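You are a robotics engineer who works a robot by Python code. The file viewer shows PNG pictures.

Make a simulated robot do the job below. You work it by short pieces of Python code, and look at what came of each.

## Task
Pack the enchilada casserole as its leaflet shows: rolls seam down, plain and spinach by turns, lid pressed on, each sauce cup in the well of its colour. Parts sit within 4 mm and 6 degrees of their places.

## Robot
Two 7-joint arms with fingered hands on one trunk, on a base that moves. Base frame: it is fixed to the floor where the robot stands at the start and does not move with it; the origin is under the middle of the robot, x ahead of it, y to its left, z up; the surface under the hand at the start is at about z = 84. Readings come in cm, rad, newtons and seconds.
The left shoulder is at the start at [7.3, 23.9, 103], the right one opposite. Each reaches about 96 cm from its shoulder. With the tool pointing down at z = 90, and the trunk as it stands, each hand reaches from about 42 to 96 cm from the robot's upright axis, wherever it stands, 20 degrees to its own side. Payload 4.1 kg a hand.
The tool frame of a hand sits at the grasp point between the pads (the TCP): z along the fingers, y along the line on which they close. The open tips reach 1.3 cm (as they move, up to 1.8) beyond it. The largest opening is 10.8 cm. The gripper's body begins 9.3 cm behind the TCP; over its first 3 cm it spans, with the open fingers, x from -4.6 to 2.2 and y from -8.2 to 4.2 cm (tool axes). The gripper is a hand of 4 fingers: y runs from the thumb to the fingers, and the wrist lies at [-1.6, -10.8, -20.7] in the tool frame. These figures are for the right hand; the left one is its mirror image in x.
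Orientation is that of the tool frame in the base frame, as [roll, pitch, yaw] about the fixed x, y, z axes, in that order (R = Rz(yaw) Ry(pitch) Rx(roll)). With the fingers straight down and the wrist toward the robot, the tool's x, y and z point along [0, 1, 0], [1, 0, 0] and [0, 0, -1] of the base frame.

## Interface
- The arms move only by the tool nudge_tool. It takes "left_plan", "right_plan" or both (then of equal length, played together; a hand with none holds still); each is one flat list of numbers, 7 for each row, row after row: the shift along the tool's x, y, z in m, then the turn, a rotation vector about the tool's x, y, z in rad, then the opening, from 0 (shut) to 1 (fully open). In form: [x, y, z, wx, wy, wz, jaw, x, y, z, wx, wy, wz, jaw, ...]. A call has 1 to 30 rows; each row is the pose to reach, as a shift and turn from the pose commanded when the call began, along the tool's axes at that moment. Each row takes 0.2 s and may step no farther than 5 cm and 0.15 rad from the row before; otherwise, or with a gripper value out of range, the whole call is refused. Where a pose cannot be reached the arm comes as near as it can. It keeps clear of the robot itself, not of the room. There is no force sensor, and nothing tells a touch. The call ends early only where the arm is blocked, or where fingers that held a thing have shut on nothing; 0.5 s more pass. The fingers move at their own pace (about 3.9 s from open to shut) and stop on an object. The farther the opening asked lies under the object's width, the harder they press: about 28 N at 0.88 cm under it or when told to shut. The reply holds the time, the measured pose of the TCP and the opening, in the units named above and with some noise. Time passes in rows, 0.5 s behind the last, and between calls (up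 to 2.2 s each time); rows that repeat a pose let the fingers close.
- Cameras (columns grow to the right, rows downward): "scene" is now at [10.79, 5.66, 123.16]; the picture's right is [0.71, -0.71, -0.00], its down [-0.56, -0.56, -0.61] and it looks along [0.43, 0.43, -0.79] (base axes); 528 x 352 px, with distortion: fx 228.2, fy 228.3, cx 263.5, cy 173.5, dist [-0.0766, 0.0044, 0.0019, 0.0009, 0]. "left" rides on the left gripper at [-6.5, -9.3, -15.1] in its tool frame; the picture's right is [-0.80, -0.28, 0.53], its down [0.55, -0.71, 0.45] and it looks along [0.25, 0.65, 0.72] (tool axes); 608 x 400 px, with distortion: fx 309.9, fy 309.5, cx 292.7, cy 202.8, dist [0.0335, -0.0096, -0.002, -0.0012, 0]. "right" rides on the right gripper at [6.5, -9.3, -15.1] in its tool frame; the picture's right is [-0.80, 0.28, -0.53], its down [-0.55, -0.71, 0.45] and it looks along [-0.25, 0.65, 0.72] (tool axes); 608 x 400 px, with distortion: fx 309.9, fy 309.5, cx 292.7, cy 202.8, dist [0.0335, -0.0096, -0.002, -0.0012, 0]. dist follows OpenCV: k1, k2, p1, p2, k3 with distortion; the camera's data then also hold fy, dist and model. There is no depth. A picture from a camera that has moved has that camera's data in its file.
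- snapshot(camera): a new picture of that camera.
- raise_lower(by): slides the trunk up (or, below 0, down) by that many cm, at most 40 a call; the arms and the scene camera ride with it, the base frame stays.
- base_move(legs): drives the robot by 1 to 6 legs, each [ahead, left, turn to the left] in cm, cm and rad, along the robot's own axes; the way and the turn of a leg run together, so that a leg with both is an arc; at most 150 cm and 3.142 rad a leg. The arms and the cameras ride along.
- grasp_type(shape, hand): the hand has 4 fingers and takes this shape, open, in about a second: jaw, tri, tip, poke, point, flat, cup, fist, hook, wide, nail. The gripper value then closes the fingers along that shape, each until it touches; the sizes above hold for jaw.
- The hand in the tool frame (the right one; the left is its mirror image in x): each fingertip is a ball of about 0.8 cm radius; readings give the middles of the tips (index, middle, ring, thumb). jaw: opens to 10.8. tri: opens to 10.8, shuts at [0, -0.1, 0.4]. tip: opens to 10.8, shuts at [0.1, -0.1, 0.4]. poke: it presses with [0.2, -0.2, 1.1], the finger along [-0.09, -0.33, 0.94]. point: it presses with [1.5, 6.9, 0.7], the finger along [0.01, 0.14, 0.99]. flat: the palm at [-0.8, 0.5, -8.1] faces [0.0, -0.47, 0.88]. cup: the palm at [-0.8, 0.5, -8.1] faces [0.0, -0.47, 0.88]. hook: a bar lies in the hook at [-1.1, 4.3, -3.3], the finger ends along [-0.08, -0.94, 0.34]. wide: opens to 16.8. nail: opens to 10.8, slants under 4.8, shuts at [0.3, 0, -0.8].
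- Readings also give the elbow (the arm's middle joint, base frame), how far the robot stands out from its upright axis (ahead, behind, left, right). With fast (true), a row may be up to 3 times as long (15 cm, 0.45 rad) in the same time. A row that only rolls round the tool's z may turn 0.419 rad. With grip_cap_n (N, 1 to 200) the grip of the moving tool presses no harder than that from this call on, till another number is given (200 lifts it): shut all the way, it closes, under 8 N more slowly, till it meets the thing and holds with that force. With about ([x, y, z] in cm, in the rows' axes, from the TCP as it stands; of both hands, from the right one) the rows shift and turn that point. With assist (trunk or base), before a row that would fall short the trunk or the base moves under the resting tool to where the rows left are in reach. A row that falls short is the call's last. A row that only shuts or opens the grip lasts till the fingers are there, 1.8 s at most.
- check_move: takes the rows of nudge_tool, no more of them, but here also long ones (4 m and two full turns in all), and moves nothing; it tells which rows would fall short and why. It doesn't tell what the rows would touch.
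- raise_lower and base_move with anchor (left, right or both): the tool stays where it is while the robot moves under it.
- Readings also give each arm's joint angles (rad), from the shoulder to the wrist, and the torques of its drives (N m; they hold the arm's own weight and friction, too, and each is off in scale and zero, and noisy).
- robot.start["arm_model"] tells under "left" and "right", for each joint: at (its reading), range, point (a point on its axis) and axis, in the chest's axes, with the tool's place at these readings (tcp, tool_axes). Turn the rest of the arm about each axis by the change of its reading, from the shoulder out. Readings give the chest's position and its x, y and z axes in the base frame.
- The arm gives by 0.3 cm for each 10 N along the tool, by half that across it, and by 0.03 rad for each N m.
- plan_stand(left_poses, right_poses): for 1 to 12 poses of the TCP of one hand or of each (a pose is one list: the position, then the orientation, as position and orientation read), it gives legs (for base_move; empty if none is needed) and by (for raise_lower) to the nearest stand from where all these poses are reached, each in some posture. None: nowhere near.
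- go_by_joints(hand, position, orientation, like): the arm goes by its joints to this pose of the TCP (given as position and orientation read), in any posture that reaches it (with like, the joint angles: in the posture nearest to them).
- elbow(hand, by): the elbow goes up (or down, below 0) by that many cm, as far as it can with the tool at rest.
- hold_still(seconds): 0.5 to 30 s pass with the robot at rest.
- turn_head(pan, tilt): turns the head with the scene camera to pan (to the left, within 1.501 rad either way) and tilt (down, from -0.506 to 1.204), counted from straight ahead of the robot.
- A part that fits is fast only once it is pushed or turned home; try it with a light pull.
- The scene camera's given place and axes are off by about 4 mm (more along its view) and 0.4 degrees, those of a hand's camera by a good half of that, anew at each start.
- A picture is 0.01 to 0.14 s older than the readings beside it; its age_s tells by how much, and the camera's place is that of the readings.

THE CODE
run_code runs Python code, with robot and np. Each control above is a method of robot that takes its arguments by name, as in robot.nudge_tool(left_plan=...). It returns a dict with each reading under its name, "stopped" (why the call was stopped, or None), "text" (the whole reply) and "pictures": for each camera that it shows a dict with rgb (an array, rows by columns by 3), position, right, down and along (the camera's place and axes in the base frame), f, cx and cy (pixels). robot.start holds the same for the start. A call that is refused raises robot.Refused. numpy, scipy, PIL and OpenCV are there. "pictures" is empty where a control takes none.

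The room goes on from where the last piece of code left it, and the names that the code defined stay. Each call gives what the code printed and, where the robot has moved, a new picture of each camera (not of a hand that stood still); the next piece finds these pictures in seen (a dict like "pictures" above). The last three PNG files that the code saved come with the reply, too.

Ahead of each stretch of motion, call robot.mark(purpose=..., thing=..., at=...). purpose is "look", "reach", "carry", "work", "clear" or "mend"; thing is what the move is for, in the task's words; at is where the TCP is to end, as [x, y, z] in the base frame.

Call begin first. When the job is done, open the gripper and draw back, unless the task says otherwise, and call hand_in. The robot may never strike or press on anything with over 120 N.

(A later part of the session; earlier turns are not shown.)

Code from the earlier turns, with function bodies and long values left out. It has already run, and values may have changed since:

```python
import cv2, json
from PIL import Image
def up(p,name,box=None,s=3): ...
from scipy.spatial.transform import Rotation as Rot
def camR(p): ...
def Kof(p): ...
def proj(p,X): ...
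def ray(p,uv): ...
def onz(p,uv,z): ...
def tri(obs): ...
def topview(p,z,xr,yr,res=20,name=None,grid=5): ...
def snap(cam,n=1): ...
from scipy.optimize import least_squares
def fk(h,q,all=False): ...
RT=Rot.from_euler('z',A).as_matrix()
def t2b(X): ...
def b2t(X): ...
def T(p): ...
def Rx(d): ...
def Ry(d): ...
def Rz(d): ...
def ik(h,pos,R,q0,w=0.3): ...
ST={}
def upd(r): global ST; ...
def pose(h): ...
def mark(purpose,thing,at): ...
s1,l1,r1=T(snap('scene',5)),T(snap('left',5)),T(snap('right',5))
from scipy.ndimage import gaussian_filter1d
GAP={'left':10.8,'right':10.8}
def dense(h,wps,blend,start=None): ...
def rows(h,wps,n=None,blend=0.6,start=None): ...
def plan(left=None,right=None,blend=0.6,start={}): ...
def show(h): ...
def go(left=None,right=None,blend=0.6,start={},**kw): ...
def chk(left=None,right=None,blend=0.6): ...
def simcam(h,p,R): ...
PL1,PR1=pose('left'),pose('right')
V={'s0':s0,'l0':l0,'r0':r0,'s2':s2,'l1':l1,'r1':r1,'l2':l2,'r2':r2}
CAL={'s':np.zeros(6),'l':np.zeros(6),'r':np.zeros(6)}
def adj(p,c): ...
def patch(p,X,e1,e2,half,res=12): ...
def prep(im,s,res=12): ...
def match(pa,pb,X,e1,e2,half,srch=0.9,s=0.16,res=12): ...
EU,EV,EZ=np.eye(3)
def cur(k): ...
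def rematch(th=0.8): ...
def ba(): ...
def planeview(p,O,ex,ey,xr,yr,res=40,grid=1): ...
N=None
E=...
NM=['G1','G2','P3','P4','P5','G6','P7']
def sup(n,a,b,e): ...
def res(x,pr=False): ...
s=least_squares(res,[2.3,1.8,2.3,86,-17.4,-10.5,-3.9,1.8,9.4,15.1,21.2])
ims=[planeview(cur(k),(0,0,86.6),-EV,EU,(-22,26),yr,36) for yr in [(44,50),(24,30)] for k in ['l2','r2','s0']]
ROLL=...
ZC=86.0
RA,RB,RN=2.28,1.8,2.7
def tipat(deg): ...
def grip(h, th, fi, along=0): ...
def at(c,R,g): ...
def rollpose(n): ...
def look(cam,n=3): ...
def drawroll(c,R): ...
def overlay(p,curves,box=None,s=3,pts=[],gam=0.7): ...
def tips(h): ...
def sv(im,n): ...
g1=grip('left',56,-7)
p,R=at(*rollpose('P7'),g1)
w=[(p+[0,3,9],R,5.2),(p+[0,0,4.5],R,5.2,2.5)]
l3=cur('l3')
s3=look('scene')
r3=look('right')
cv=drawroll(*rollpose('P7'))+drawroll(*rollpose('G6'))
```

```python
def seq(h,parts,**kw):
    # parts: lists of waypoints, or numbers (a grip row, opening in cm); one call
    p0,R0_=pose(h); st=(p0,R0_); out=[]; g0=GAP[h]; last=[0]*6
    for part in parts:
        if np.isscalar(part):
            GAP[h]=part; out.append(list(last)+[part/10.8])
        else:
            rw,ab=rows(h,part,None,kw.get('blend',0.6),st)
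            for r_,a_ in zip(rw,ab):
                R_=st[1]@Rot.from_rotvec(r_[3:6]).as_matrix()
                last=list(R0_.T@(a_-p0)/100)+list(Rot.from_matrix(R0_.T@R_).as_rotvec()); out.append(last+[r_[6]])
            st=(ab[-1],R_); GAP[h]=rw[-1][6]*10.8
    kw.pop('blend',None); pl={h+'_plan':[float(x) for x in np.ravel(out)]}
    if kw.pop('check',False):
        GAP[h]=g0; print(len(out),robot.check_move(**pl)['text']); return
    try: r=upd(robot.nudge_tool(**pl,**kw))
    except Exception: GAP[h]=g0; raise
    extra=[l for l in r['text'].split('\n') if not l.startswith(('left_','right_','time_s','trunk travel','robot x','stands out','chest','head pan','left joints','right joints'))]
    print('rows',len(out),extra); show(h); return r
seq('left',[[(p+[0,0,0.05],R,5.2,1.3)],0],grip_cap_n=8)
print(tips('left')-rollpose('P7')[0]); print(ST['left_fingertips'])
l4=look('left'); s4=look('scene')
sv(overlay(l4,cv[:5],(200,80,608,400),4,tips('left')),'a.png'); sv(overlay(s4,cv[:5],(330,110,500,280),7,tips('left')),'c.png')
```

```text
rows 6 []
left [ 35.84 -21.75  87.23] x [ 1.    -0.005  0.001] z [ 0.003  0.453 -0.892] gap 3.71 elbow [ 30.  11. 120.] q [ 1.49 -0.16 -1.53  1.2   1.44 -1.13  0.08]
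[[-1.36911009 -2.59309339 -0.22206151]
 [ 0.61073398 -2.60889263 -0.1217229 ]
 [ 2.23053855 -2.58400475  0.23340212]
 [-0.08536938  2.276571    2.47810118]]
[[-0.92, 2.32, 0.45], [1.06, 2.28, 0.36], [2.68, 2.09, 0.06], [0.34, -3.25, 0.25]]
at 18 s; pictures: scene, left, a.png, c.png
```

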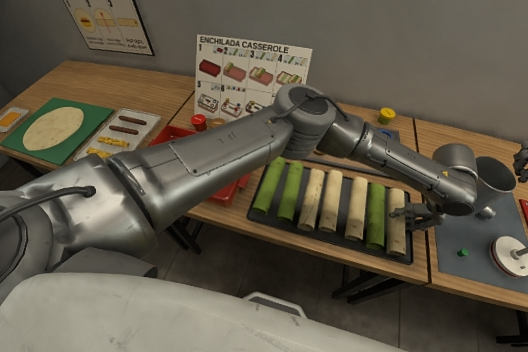

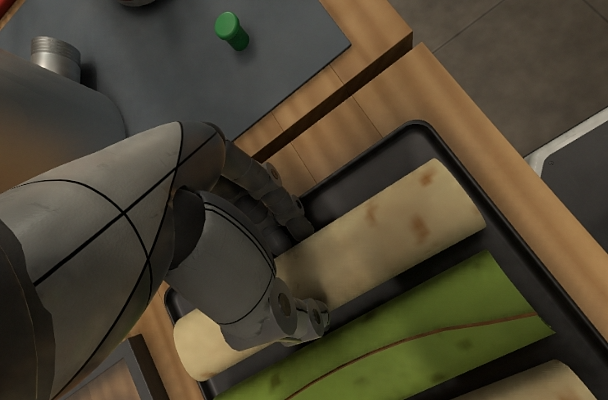

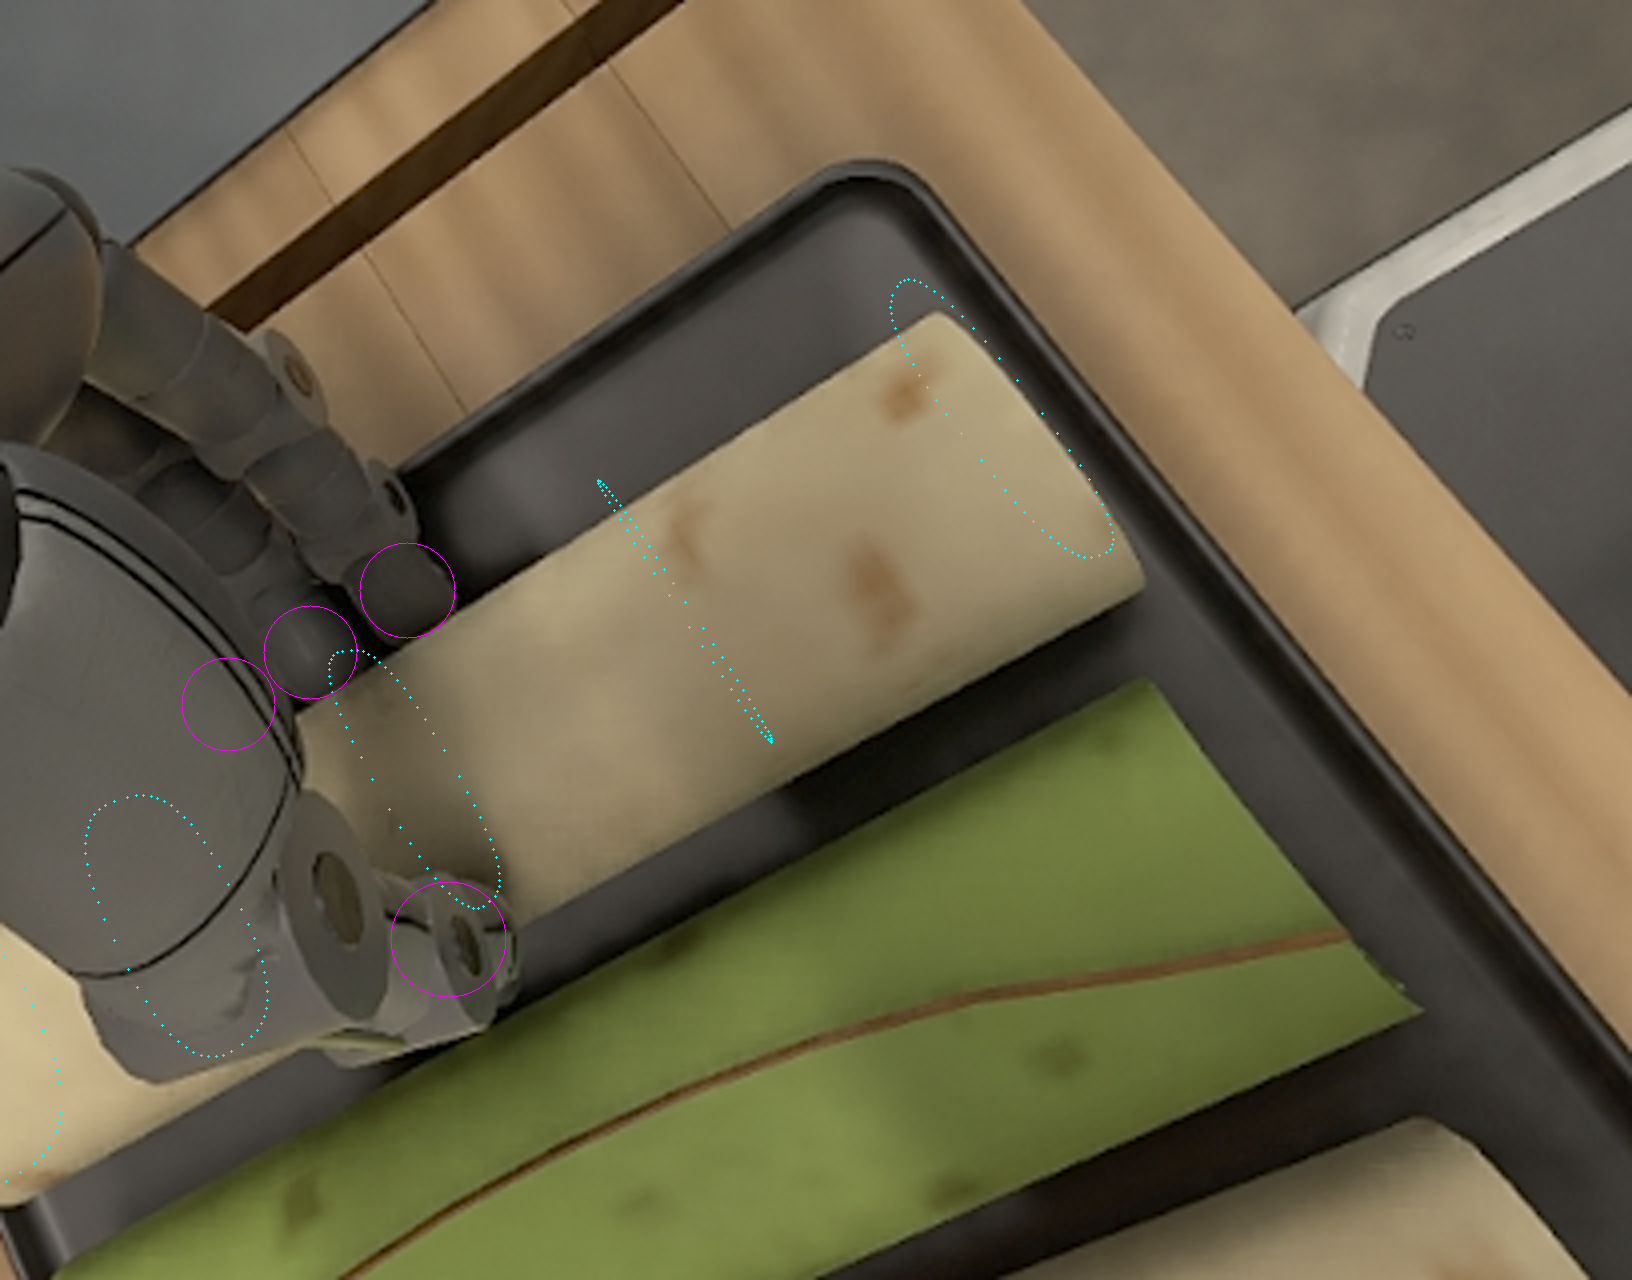

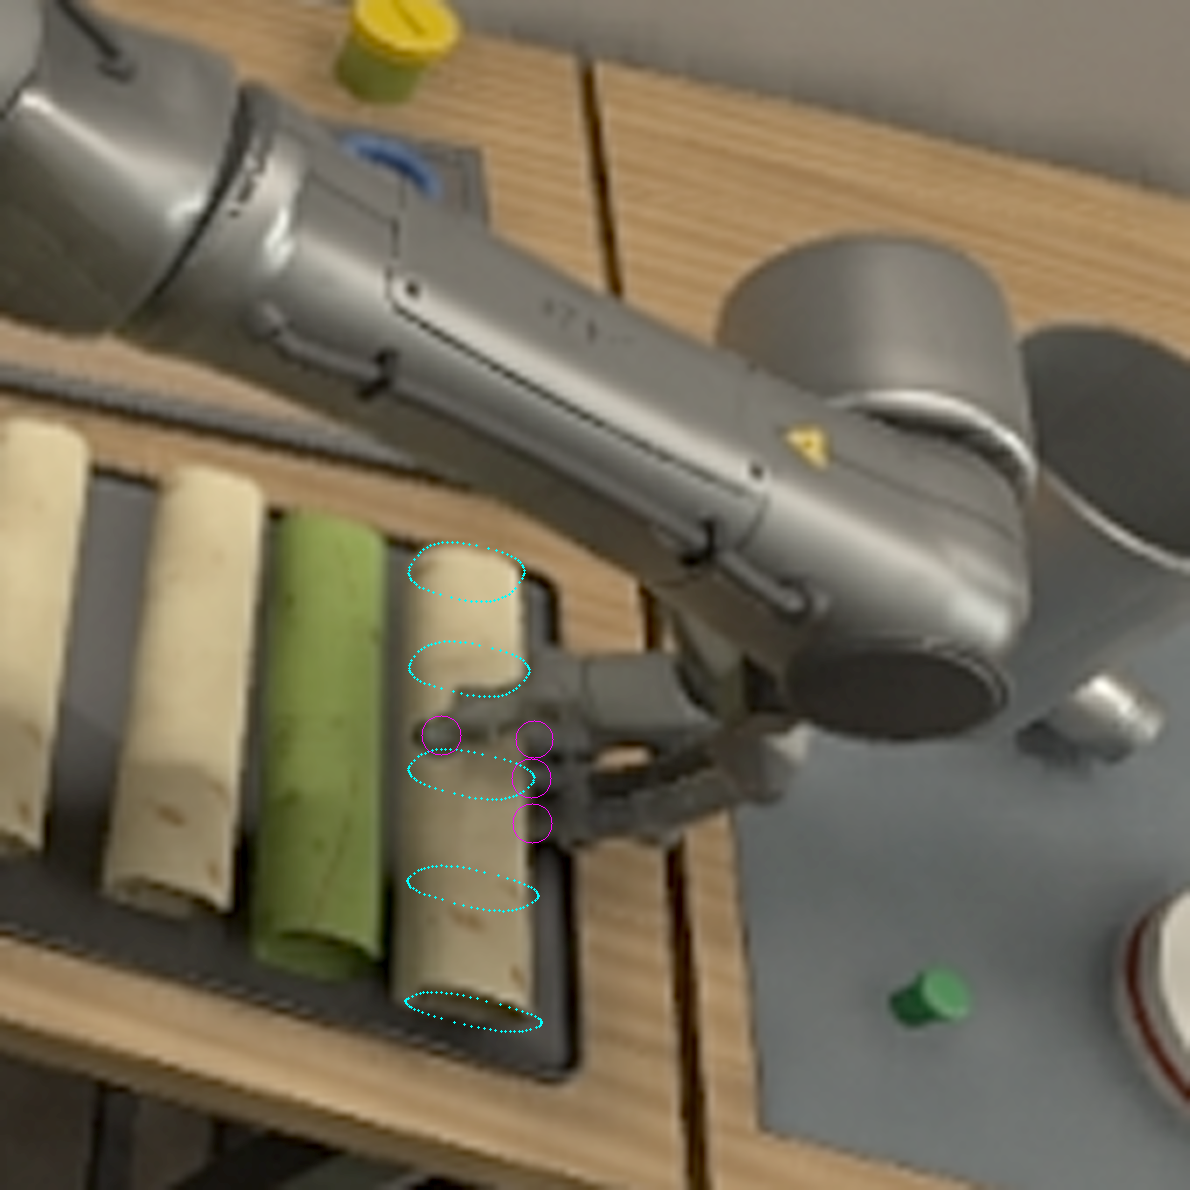

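```python
DC=np.array([38.03,43.55,84.3]); DR=Rz(-1.15); ZR=89.15
def slot(k,off=0): return DC+DR@np.array([0,(4-k)*4.7+off,RB])
def rrect(a,b,r,z,n=400):
    pts=[]
    for sx,sy,a0 in ((1,1,0),(-1,1,90),(-1,-1,180),(1,-1,270)):
        t=np.radians(np.linspace(a0,a0+90,10)); pts+=list(np.c_[sx*(a-r)+r*np.cos(t),sy*(b-r)+r*np.sin(t)])
    pts=np.array(pts+pts[:1]); d=np.r_[0,np.cumsum(np.linalg.norm(np.diff(pts,axis=0),axis=1))]; s=np.linspace(0,d[-1],n)
    return np.c_[np.interp(s,d,pts[:,0]),np.interp(s,d,pts[:,1]),np.full(n,z)]
def drawdish(): return [rrect(11.2,17.2,1.8,ZR-DC[2]-0.05)@DR.T+DC,rrect(10.7,16.7,1.3,ZR-DC[2]-0.05)@DR.T+DC]
def inhand(h,c,Rr):
    p,R=pose(h); return (Rr.T@(p-c),Rr.T@R)
c,Rr=rollpose('P7'); gh=inhand('left',c+[0,0.5,0.28],Rr)
p0,R0_=pose('left'); p,R=at(slot(1,-0.2),DR,gh)
mark('carry','first plain roll',p)
seq('left',[[(p0+[0,0,6],R0_,0,2.5),(p0+[0,10,10],R0_),(p+[0,-8,10],R),(p+[0,0,6],R,0,3)]],blend=0.8)
V['l5']=T(snap('left',3)); l5=cur('l5'); s5=look('scene')
def held(h,g):
    p,R=pose(h); Rr=R@g[1].T; return p-Rr@g[0],Rr
cv=drawroll(*held('left',gh))+drawdish()
sv(overlay(l5,cv,(150,0,608,400),3.5,tips('left')),'a.png'); sv(overlay(s5,cv,(100,70,270,220),8,tips('left')),'c.png'); print(ST['left_fingertips'])
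```

```text
STOPPED stopped in row 4 (left hand): the held thing left the tool; the commanded pose is now the measured one
rows 24 ['stopped in row 4 (left hand): the held thing left the tool; the commanded pose is now the measured one']
left [ 35.97 -18.99  93.95] x [ 1.    -0.006  0.006] z [ 0.008  0.448 -0.894] gap 1.74 elbow [ 33.  15. 125.] q [ 1.62 -0.01 -1.52  1.42  1.52 -1.14  0.17]
[[-0.83, 1.46, 0.48], [1.06, 1.47, 0.49], [2.78, 1.43, 0.01], [0.13, -1.96, 0.28]]
at 19 s; pictures: scene, left, a.png, c.png
```

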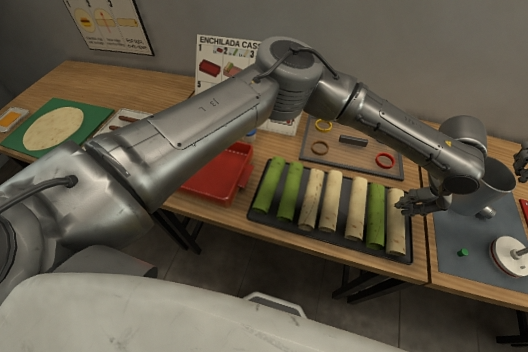

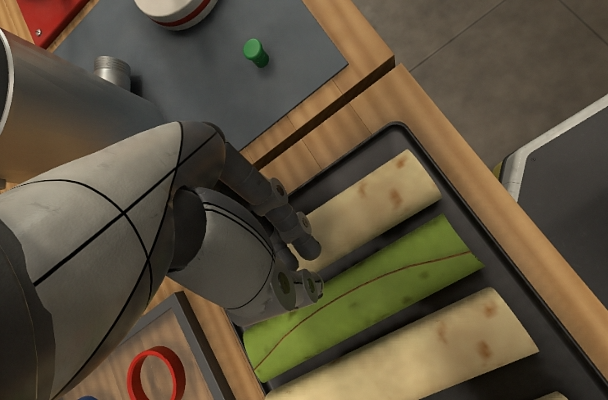

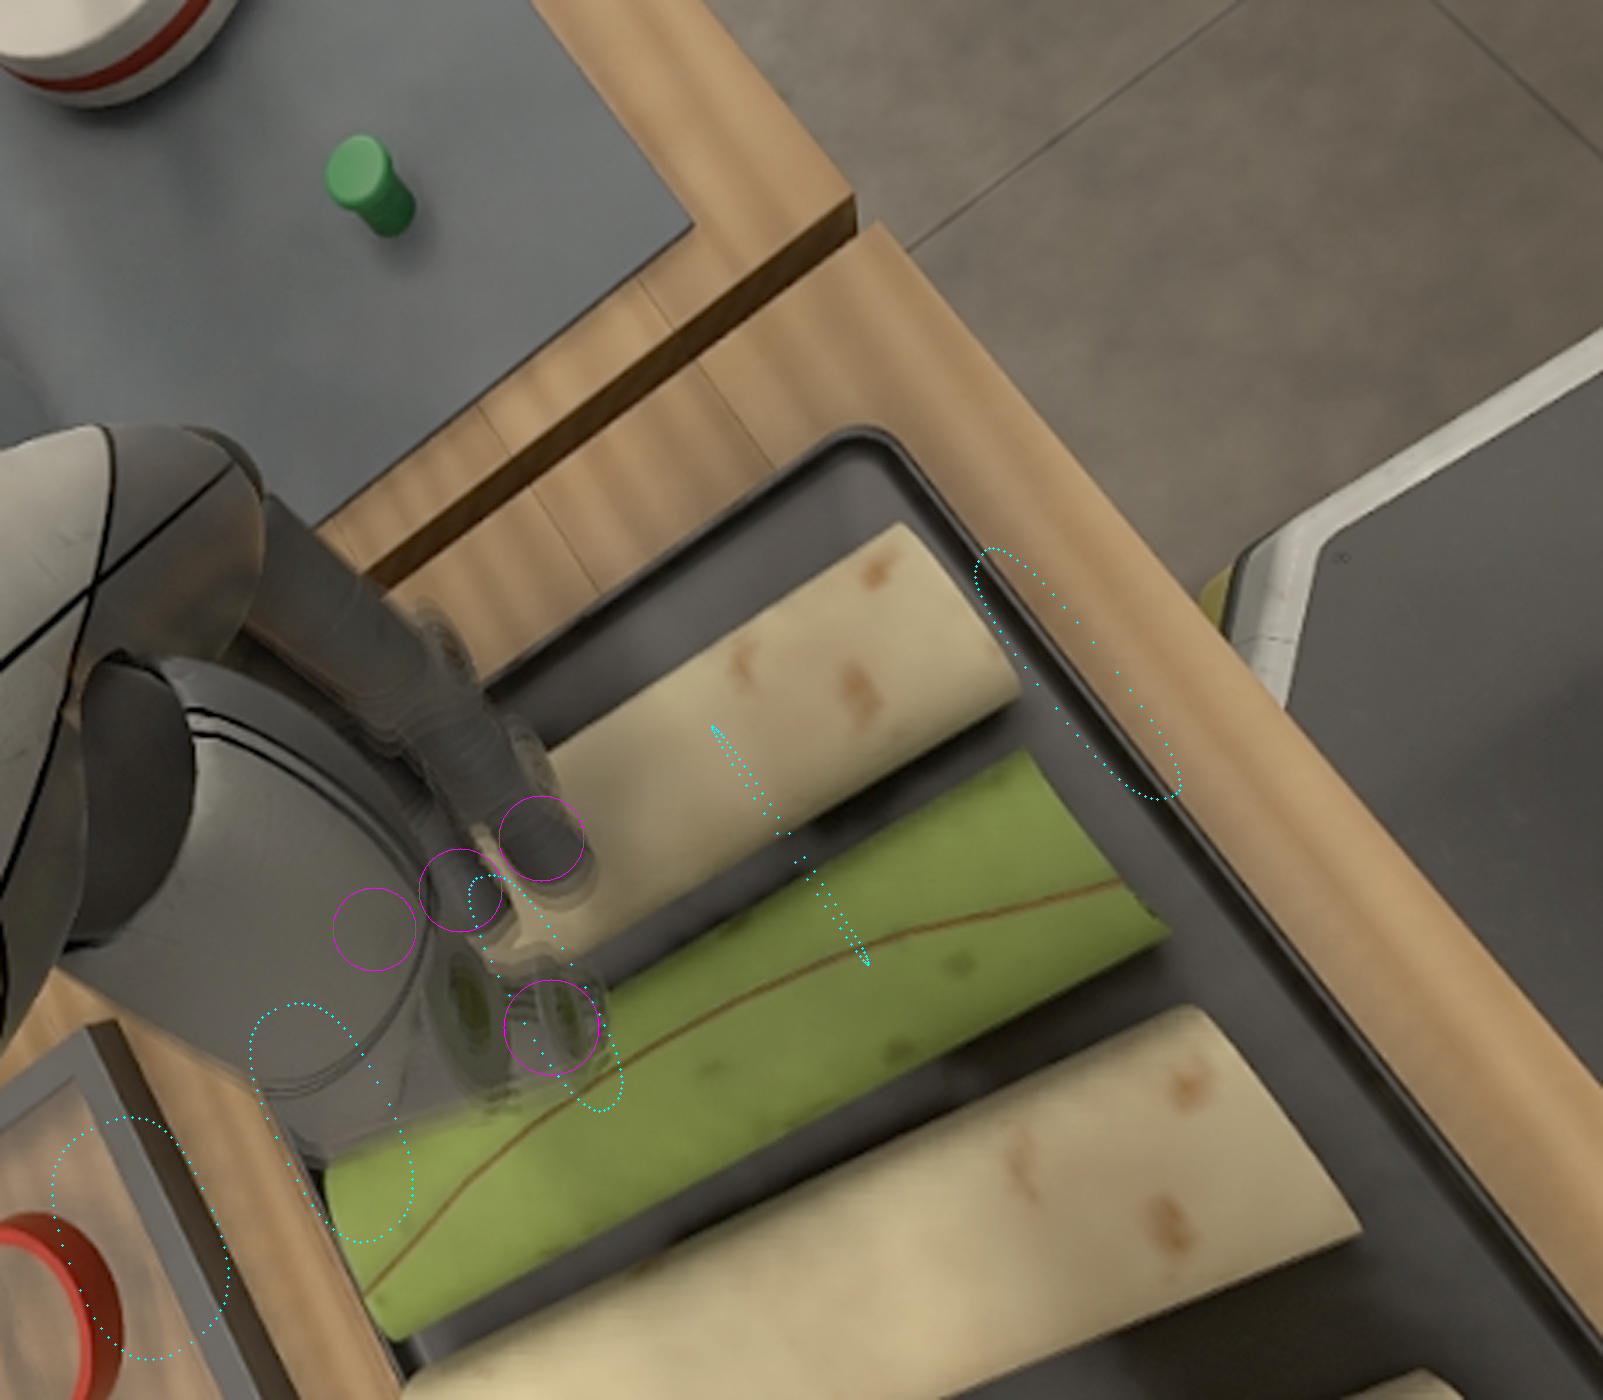

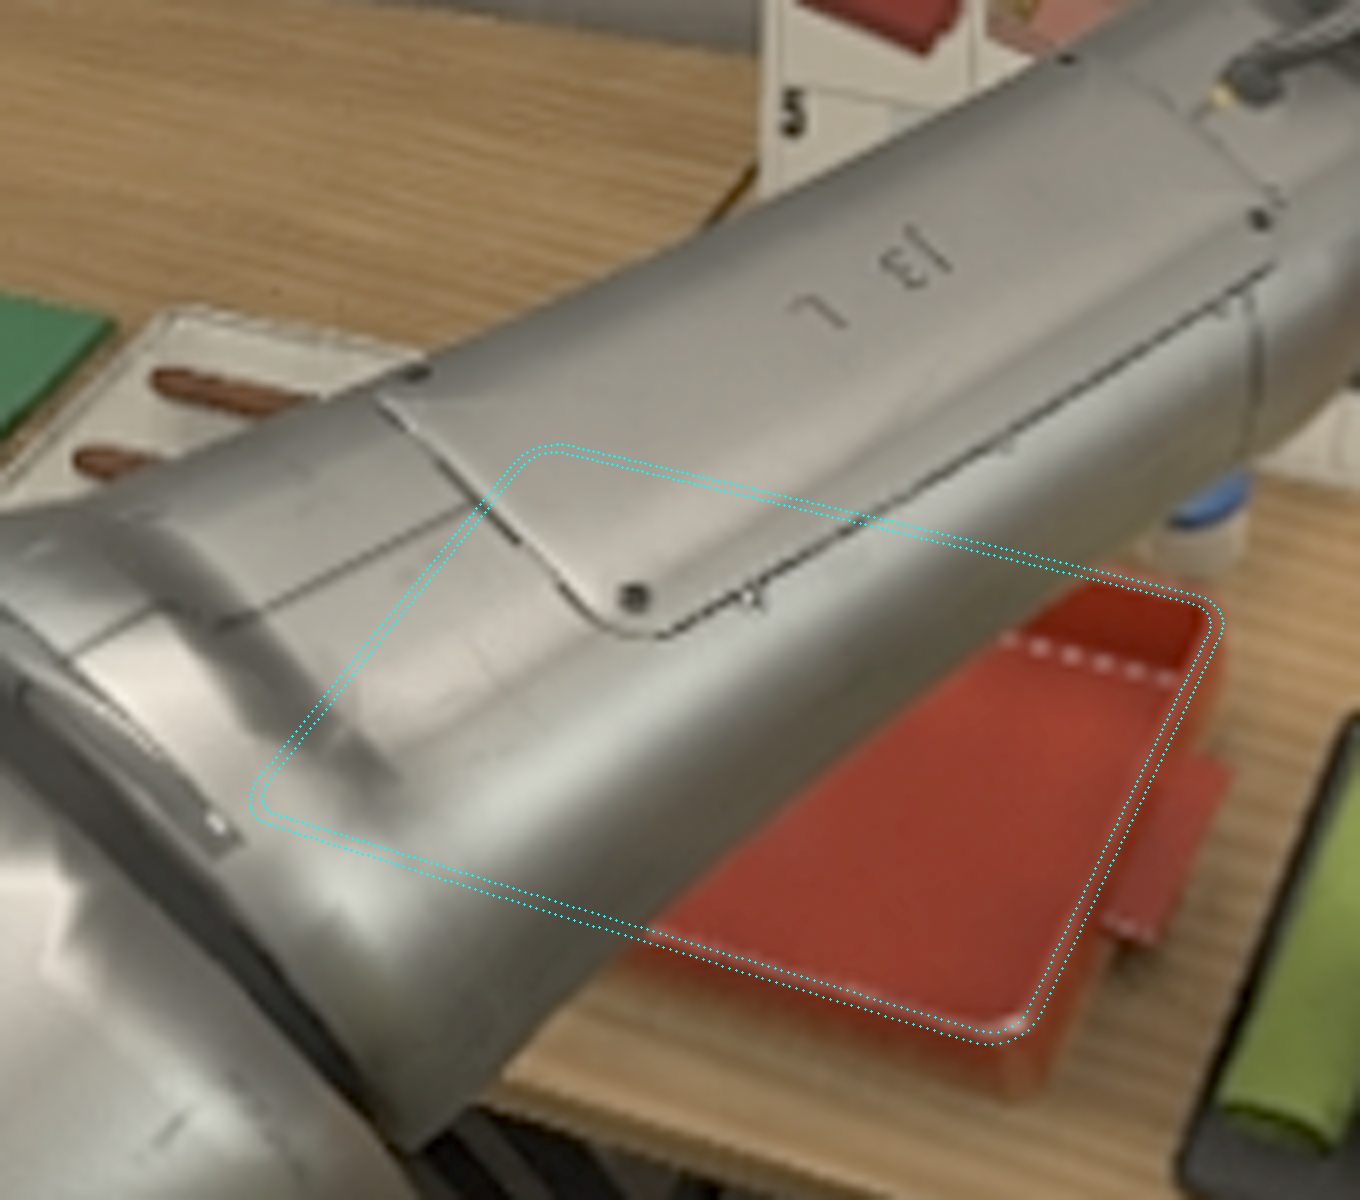

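```python
from scipy.ndimage import map_coordinates
def sect(t): return RA*np.sign(np.cos(t))*abs(np.cos(t))**(2/RN), RB*np.sign(np.sin(t))*abs(np.sin(t))**(2/RN)
TT=np.linspace(0,2*np.pi,721)
def silh(p,c,R,xs):
    C=R.T@(p['position']-c); y,z=sect(TT); d=-C[1:]/np.linalg.norm(C[1:])
    ang=np.arctan2(d[0]*(z-C[2])-d[1]*(y-C[1]),d[0]*(y-C[1])+d[1]*(z-C[2]))
    return [np.c_[xs,np.full(len(xs),y[i]),np.full(len(xs),z[i])] for i in (ang.argmin(),ang.argmax())]
def lift(p,c,R,uv):
    C=R.T@(p['position']-c); d=R.T@ray(p,uv)[0]; t=np.linspace(5,90,30000); X=C+t[:,None]*d
    return X[np.argmax(abs(X[:,1]/RA)**RN+abs(X[:,2]/RB)**RN<1)]
def edgefind(p,uv,n,w=6):
    s=np.arange(-w,w+.01,.25); pts=uv[:,None]+s[None,:,None]*n[:,None]
    I=np.stack([map_coordinates(p['rgb'][...,k].astype(float),[pts[...,1],pts[...,0]],order=1,mode='nearest') for k in range(3)],-1)
    g=np.linalg.norm(gaussian_filter1d(I,3,axis=1,order=1),axis=-1); j=g.argmax(1)
    return uv+s[j][:,None]*n,g.max(1)*4
def fitroll(views,c,R,spots=[],ws=(8,4,2.5),sig=(1,1,1,.3,.1,.1),pr=True):
    # views: (picture, x list, sides); spots: (picture, roll point, pixel)
    c0,R0_=c.copy(),R.copy(); x=np.zeros(6)
    def P_(x): return c0+R0_@x[:3],R0_@Rot.from_rotvec(x[3:]).as_matrix()
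    for w in ([None] if spots else [])+list(ws):
        c,R=P_(x); ed=[]
        for p,xs,sides in (views if w else []):
            for si,X in enumerate(silh(p,c,R,np.array(xs))):
                if si not in sides: continue
                uv=proj(p,X@R.T+c); t=proj(p,(X+[.1,0,0])@R.T+c)-uv; t/=np.linalg.norm(t,axis=1)[:,None]; n=np.c_[-t[:,1],t[:,0]]
                e,g=edgefind(p,uv,n,w); ok=(g>3)&(e[:,0]>1)&(e[:,1]>1)&(e[:,0]<p['rgb'].shape[1]-2)&(e[:,1]<p['rgb'].shape[0]-2); ed.append((p,X[ok],e[ok],n[ok]))
        def f(x):
            c,R=P_(x); o=[x/np.array(sig)*0.5]
            for p,X,e,n in ed:
                if len(X): o.append(((proj(p,X@R.T+c)-e)*n).sum(1)*0.6)
            for p,X,uv in spots: o.append(proj(p,R@X+c)[0]-uv)
            return np.concatenate(o)
        s=least_squares(f,x,loss='soft_l1',f_scale=0.5); x=s.x
    c,R=P_(x)
    if pr: print('roll',np.round(c,2),'rpy',np.round(Rot.from_matrix(R).as_euler('xyz',degrees=True),1),'res',round(float(np.median(abs(s.fun[6:]))),2),round(float(abs(s.fun[6:]).max()),2))
    return c,R
def px(uv,box,s): return (np.array(uv,float)+0.5)/s-0.5+np.array(box[:2])
XN=np.arange(-9,0.1,0.75)
c3,R3=fitroll([(l3,XN,(0,1)),(r3,XN[:6],(0,1)),(cur('s2'),np.arange(-8,8,1.),(1,))],*rollpose('P7'),sig=(.01,1,1,.001,.001,.1),ws=(3,2))
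SP=[lift(l3,c3,R3,px(u,(200,80),4)) for u in [(848,420),(828,572),(678,525)]]; print(np.round(SP,2))
c4,R4=fitroll([(l4,XN[:-2],(0,1))],c3,R3,[(l4,X,px(u,(200,80),4)) for X,u in zip(SP,[(903,395),(880,592),(686,527)])])
c5,R5=fitroll([(l5,XN[:-3],(0,1))],c3,R3,[(l5,X,px(u,(150,0),3.5)) for X,u in zip(SP,[(877,571),(859,694),(743,660)])])
print((np.array([[-1.37,-2.59,-.22],[.61,-2.61,-.12],[2.23,-2.58,.23],[-.085,2.277,2.478]])+rollpose('P7')[0]-c4)@R4)
```

```text
roll [ 36.28 -20.96  86.14] rpy [-0.  -0.  -0.2] res 0.32 0.63
[[-8.96 -1.37  1.62]
 [-7.3   0.58  1.78]
 [-5.7  -1.4   1.6 ]]
roll [ 36.15 -20.51  85.97] rpy [-0.7  0.6 -0.8] res 0.15 0.65
roll [ 36.21 -20.5   85.75] rpy [-1.9  2.7 -1.1] res 0.07 0.92
[[-1.19204610e+00 -3.11398793e+00 -2.40154214e-01]
 [ 7.86893875e-01 -3.10812991e+00 -1.19480089e-01]
 [ 2.40259730e+00 -3.06017716e+00  2.47947433e-01]
 [-2.39534565e-03  1.73761038e+00  2.52839106e+00]]
at 19 s; pictures: none, as the robot has not moved
```

```python
def gripT(h,thumb,tilt,gap,along=0):
    sg=1 if h=='left' else -1; a=np.radians(tilt)
    t=np.array([along,sg*thumb[0],thumb[1]]); y=np.array([0,-sg*np.cos(a),-np.sin(a)]); x=np.array([sg,0,0.]); z=np.cross(x,y)
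    return t+y*(gap/2+0.8)-0.35*z-np.array([0.35,0,0]),np.c_[x,y,z]
c5,R5=fitroll([(l5,XN[:-3],(0,1))],np.array([36.28,-20.5,86.05]),Rz(-.8),[(l5,X,px(u,(150,0),3.5)) for X,u in zip(SP,[(877,571),(859,694),(743,660)])],sig=(1,1,.01,.1,.001,.1))
p,R=at(c5,Rz(Rot.from_matrix(R5).as_euler('xyz',degrees=True)[2]),gripT('left',(2.93,1.3),16,5.3))
GAP['left']=4.0
mark('mend','first plain roll',p)
seq('left',[[(p+[0,0.3,4.2],R,5.3,0.6)]],grip_cap_n=12)
print(ST['left_fingertips'])
seq('left',[[(p,R,5.3,1.3)]]); print((tips('left')-c5)@R5)
```

```text
roll [ 36.3  -20.45  86.05] rpy [-1.8  0.  -0.7] res 0.02 1.08
rows 7 []
left [ 36.02 -20.72  90.92] x [ 1.    -0.014  0.002] z [ 0.006  0.277 -0.961] gap 4.3 elbow [ 33.  18. 122.] q [ 1.51  0.04 -1.53  1.48  1.38 -0.96  0.19]
[[-0.92, 3.22, 0.45], [1.0, 3.13, 0.41], [2.7, 3.28, 0.0], [0.28, -3.22, 0.37]]
rows 5 []
left [ 35.71 -21.01  86.66] x [ 1.    -0.014  0.002] z [ 0.006  0.277 -0.961] gap 5.15 elbow [ 32.  17. 119.] q [ 1.45 -0.01 -1.57  1.41  1.33 -0.93  0.17]
[[-1.43178846 -3.66136088 -0.98295982]
 [ 0.37772902 -3.78601673 -0.82963853]
 [ 2.1368489  -3.91197459 -0.47717311]
 [-0.26699955  2.7395824   1.35271824]]
at 23 s; pictures: scene, left
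```

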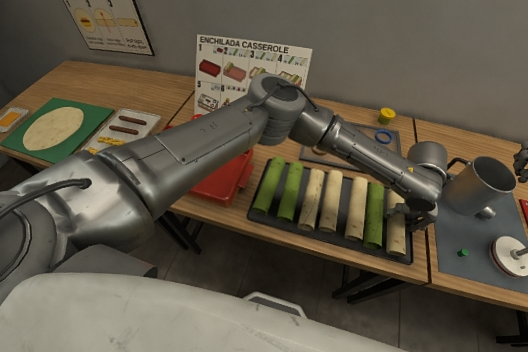

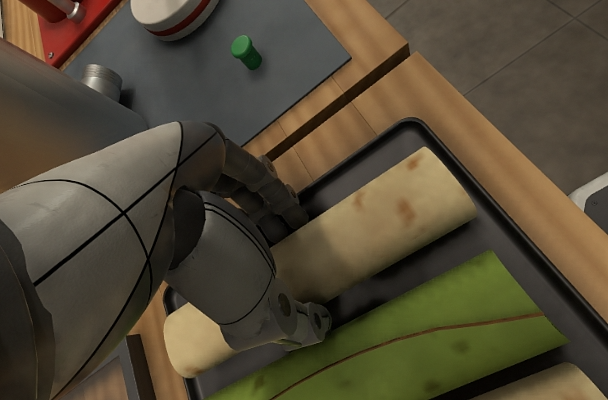

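```python
p0,R0_=pose('left')
seq('left',[0]); print(np.round((tips('left')-c5)@R5,2)); print(ST['left_fingertips'])
l6=look('left')
def findspots(p,c,R,SPS,w=9):
    im=p['rgb'].astype(np.float32); d=np.log(im[...,1]+im[...,2]+10); d=cv2.GaussianBlur(d,(0,0),2.2); out=[]
    rg=cv2.GaussianBlur(np.log(im[...,0]+5)-np.log(im[...,1]+5),(0,0),2.2)
    for X in SPS:
        uv=proj(p,R@X+c)[0]; i,j=int(round(uv[1])),int(round(uv[0])); W=rg[i-w:i+w+1,j-w:j+w+1]; a,b=np.unravel_index(W.argmax(),W.shape); i+=a-w; j+=b-w
        W=rg[i-7:i+8,j-7:j+8]; W=np.clip(W-(W.max()+np.percentile(W,20))/2,0,None); g=np.arange(-7,8)
        out.append((p,X,np.array([j+(W.sum(0)@g)/W.sum(),i+(W.sum(1)@g)/W.sum()])))
    return out
SP=[lift(l3,c3,R3,s_[2]) for s_ in findspots(l3,c3,R3,SP)]
c6,R6=fitroll([(l6,XN[:-2],(0,1))],c5,R5,findspots(l6,c5,R5,SP))
sv(overlay(l6,drawroll(c6,R6),(150,80,608,400),3.5,tips('left')),'a.png')
```

```text
rows 1 []
left [ 35.72 -20.98  86.64] x [ 1.    -0.014  0.002] z [ 0.006  0.277 -0.961] gap 4.13 elbow [ 33.  17. 119.] q [ 1.45 -0.01 -1.57  1.41  1.33 -0.93  0.17]
[[-1.34 -3.03 -0.62]
 [ 0.38 -3.08 -0.64]
 [ 2.13 -3.06 -0.25]
 [-0.24  2.41  1.24]]
[[-0.77, 2.73, 0.37], [0.95, 2.78, 0.38], [2.7, 2.64, 0.02], [0.32, -3.02, 0.28]]
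roll [ 36.3  -20.67  85.99] rpy [ 0.1  0.4 -0.3] res 0.03 1.06
at 24 s; pictures: scene, left, a.png
```

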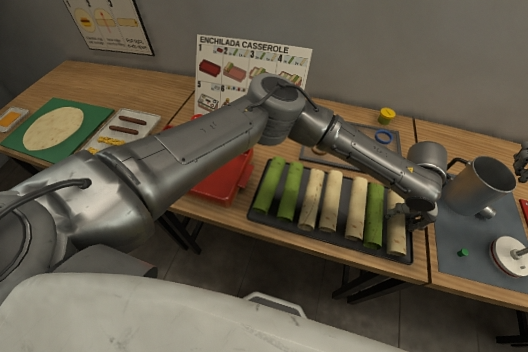

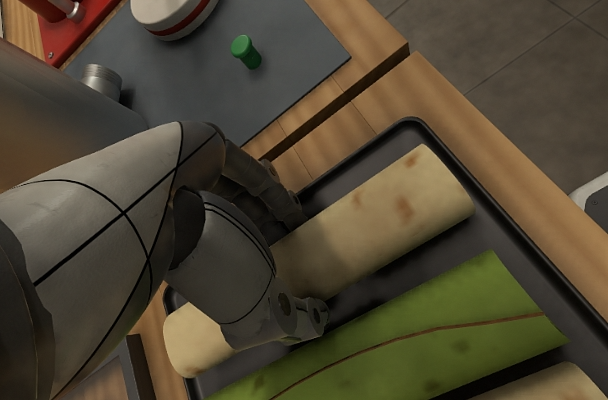

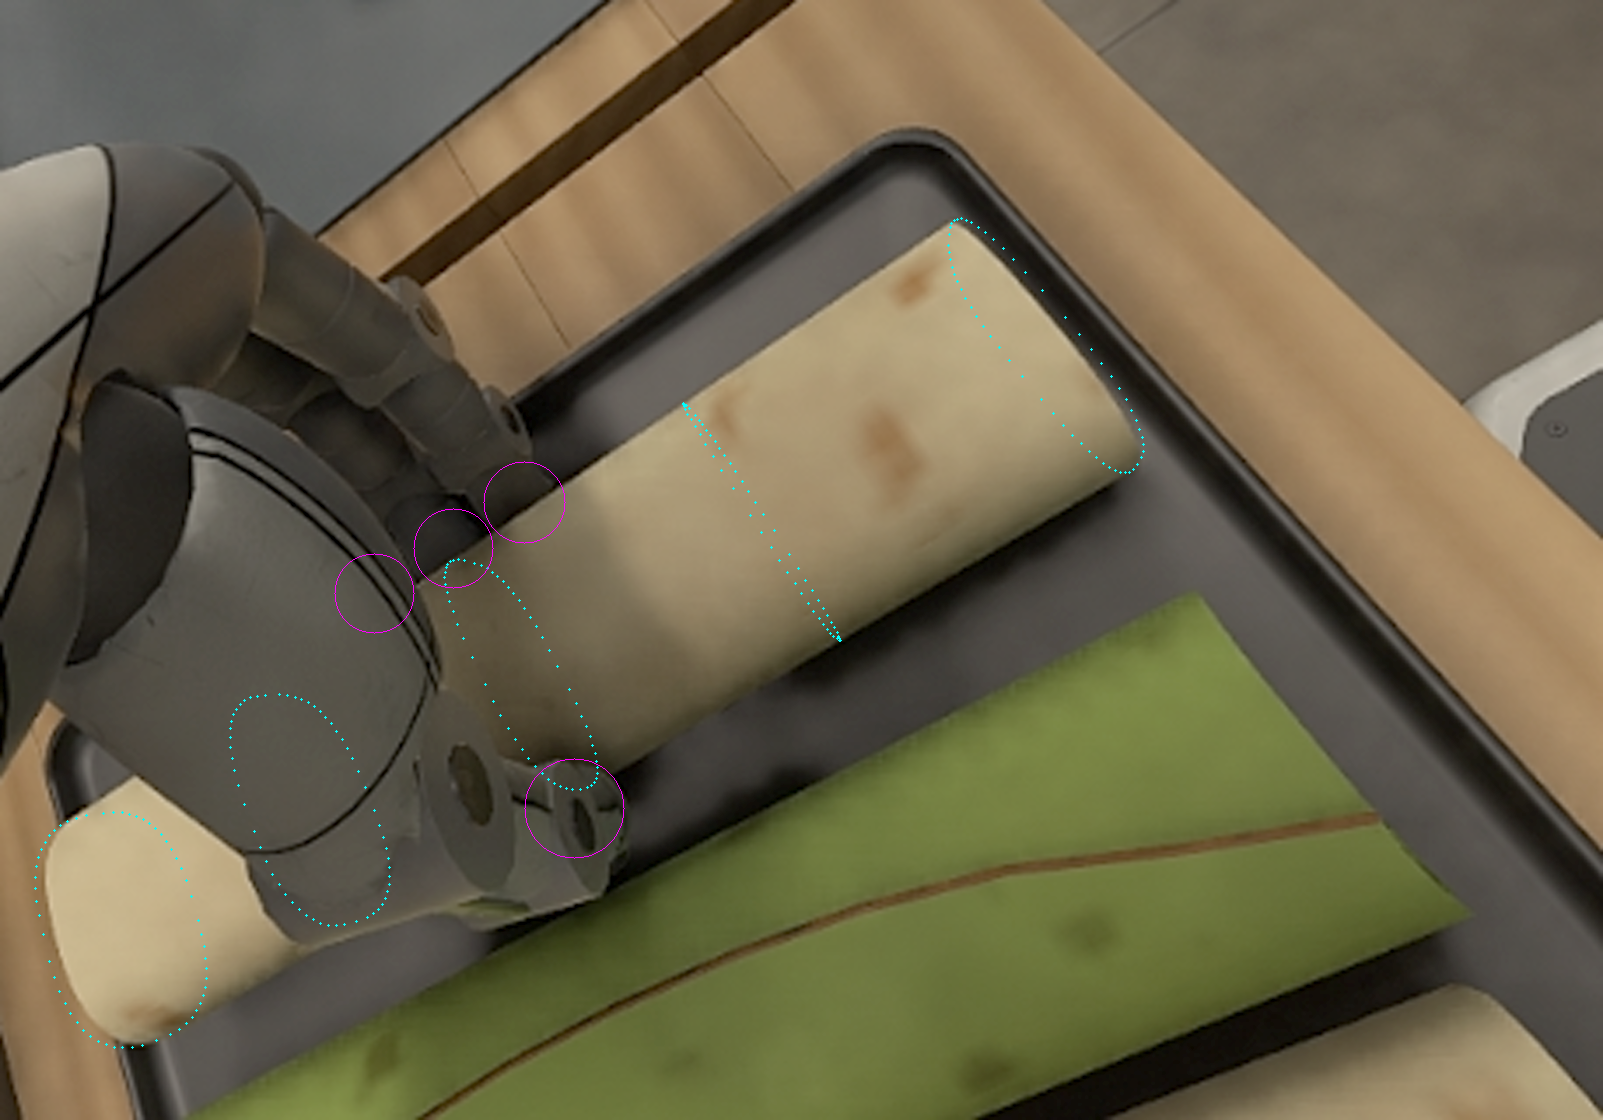

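```python
gh=inhand('left',c6,R6); p0,R0_=pose('left'); p,R=at(slot(1,-1.5),DR,gh)
mark('carry','first plain roll',p)
seq('left',[[(p0+[0,0,4],R0_,0,1.6)]]); print(ST['left_fingertips'])
for i in range(2):
    l7=look('left'); c,Rr=held('left',gh); print(np.round(c,2),np.round(Rot.from_matrix(Rr).as_euler('xyz',degrees=True),1))
    c7,R7=fitroll([(l7,XN[:-2],(0,1))],c,Rr,findspots(l7,c,Rr,SP))
sv(overlay(l7,drawroll(c7,R7),(150,80,608,400),3.5,tips('left')),'a.png')
```

```text
rows 4 []
left [ 35.78 -20.95  90.67] x [ 1.    -0.014  0.003] z [ 0.007  0.277 -0.961] gap 4.07 elbow [ 33.  17. 122.] q [ 1.51  0.03 -1.54  1.48  1.38 -0.96  0.19]
[[-0.87, 2.71, 0.42], [0.95, 2.78, 0.38], [2.7, 2.64, 0.02], [0.32, -3.02, 0.28]]
[ 36.35 -20.65  90.02] [ 0.1  0.3 -0.3]
roll [ 36.13 -20.55  90.01] rpy [-1.1  0.6 -0.4] res 0.02 0.58
[ 36.35 -20.65  90.02] [ 0.1  0.3 -0.3]
roll [ 36.13 -20.54  89.99] rpy [-1.1  0.7 -0.4] res 0.02 0.69
at 25 s; pictures: scene, left, a.png
```

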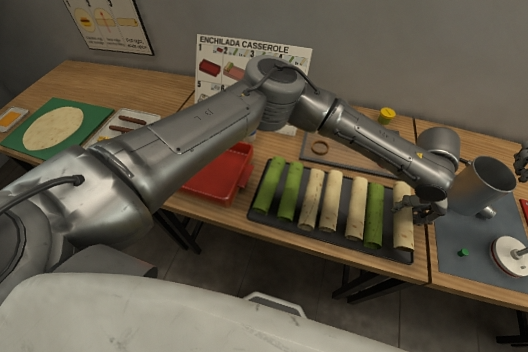

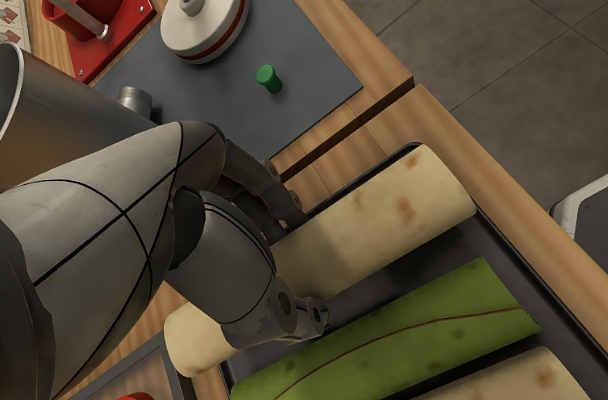

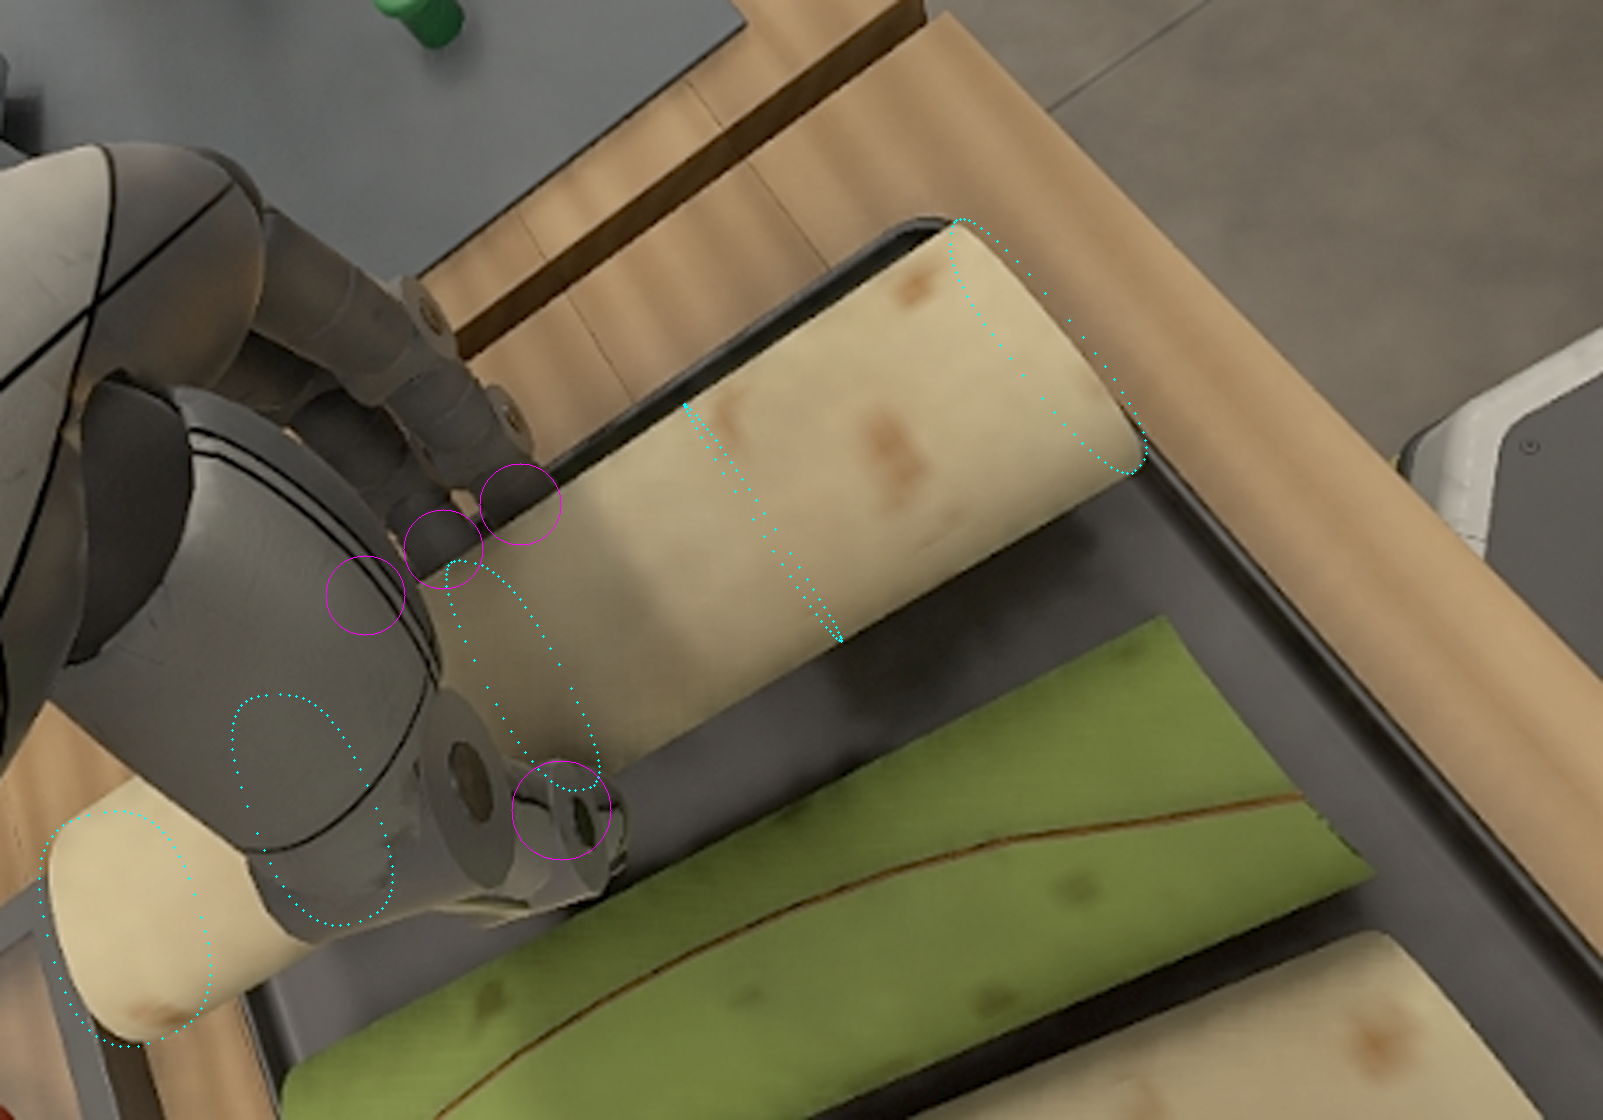

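```python
MNT={h:(camR(c)@(P_[0]-c['position']),camR(c)@P_[1]) for h,c,P_ in (('left',l1,PL1),('right',r1,PR1))}
CUR={}
def posec(h,c): Rc=camR(c); return c['position']+Rc.T@MNT[h][0],Rc.T@MNT[h][1]
def pose(h):
    if h in CUR: return CUR[h]
    return b2t(ST[h+'_position']), RT.T@Rot.from_euler('xyz',ST[h+'_orientation']).as_matrix()
def upd(r):
    global ST
    ST=r; CUR.clear()
    if r.get('stopped'): print('STOPPED',r['stopped'])
    return r
RAW={}
def look(cam,n=2):
    c=T(snap(cam,n)); RAW[cam]=c
    if cam!='scene': CUR[cam]=posec(cam,c)
    return adj(c,CAL[cam[0]])
for i in range(3): look('left',1); print(np.round(pose('left')[0],2))
gh=inhand('left',c7,R7); p0,R0_=pose('left'); p,R=at(slot(1,-1.5),DR,gh)
seq('left',[[(p0+[0,8,5],R0_),(p+[0,-8,9],R),(p+[0,0,6],R,0,3)]],blend=0.8); print('target',p+[0,0,6])
for i in range(4): look('left',1); print(np.round(pose('left')[0],2))
s8=look('scene'); l8=look('left'); V['l8']=RAW['left']
c,Rr=held('left',gh); c8,R8=fitroll([(l8,XN[:-2],(0,1))],c,Rr,findspots(l8,c,Rr,SP)); print(c)
cv=drawroll(c8,R8)+drawdish()
sv(overlay(l8,cv,(150,0,608,400),3.5,tips('left')),'a.png'); sv(overlay(s8,cv,(100,70,270,220),8,tips('left')),'c.png'); print(ST['left_fingertips'])
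```

```text
[ 35.86 -20.88  90.87]
[ 35.86 -20.88  90.87]
[ 35.86 -20.88  90.87]
rows 22 []
left [37.85 55.67 92.51] x [ 1.    -0.027  0.007] z [ 0.015  0.292 -0.956] gap 4.14 elbow [ 10.  65. 132.] q [ 1.18  1.58 -1.56  1.85  2.01 -0.96 -1.3 ]
target [37.99338616 55.80256195 92.96239811]
[37.83 55.71 92.57]
[37.83 55.71 92.57]
[37.83 55.71 92.57]
[37.83 55.71 92.57]
roll [35.23 54.2  92.87] rpy [-42.9  36.4 -23.3] res 0.25 2.07
[38.1156376  56.05338158 91.70106583]
[[-0.87, 2.71, 0.42], [0.95, 2.78, 0.38], [2.7, 2.64, 0.02], [0.32, -3.02, 0.28]]
at 31 s; pictures: scene, left, a.png, c.png
```

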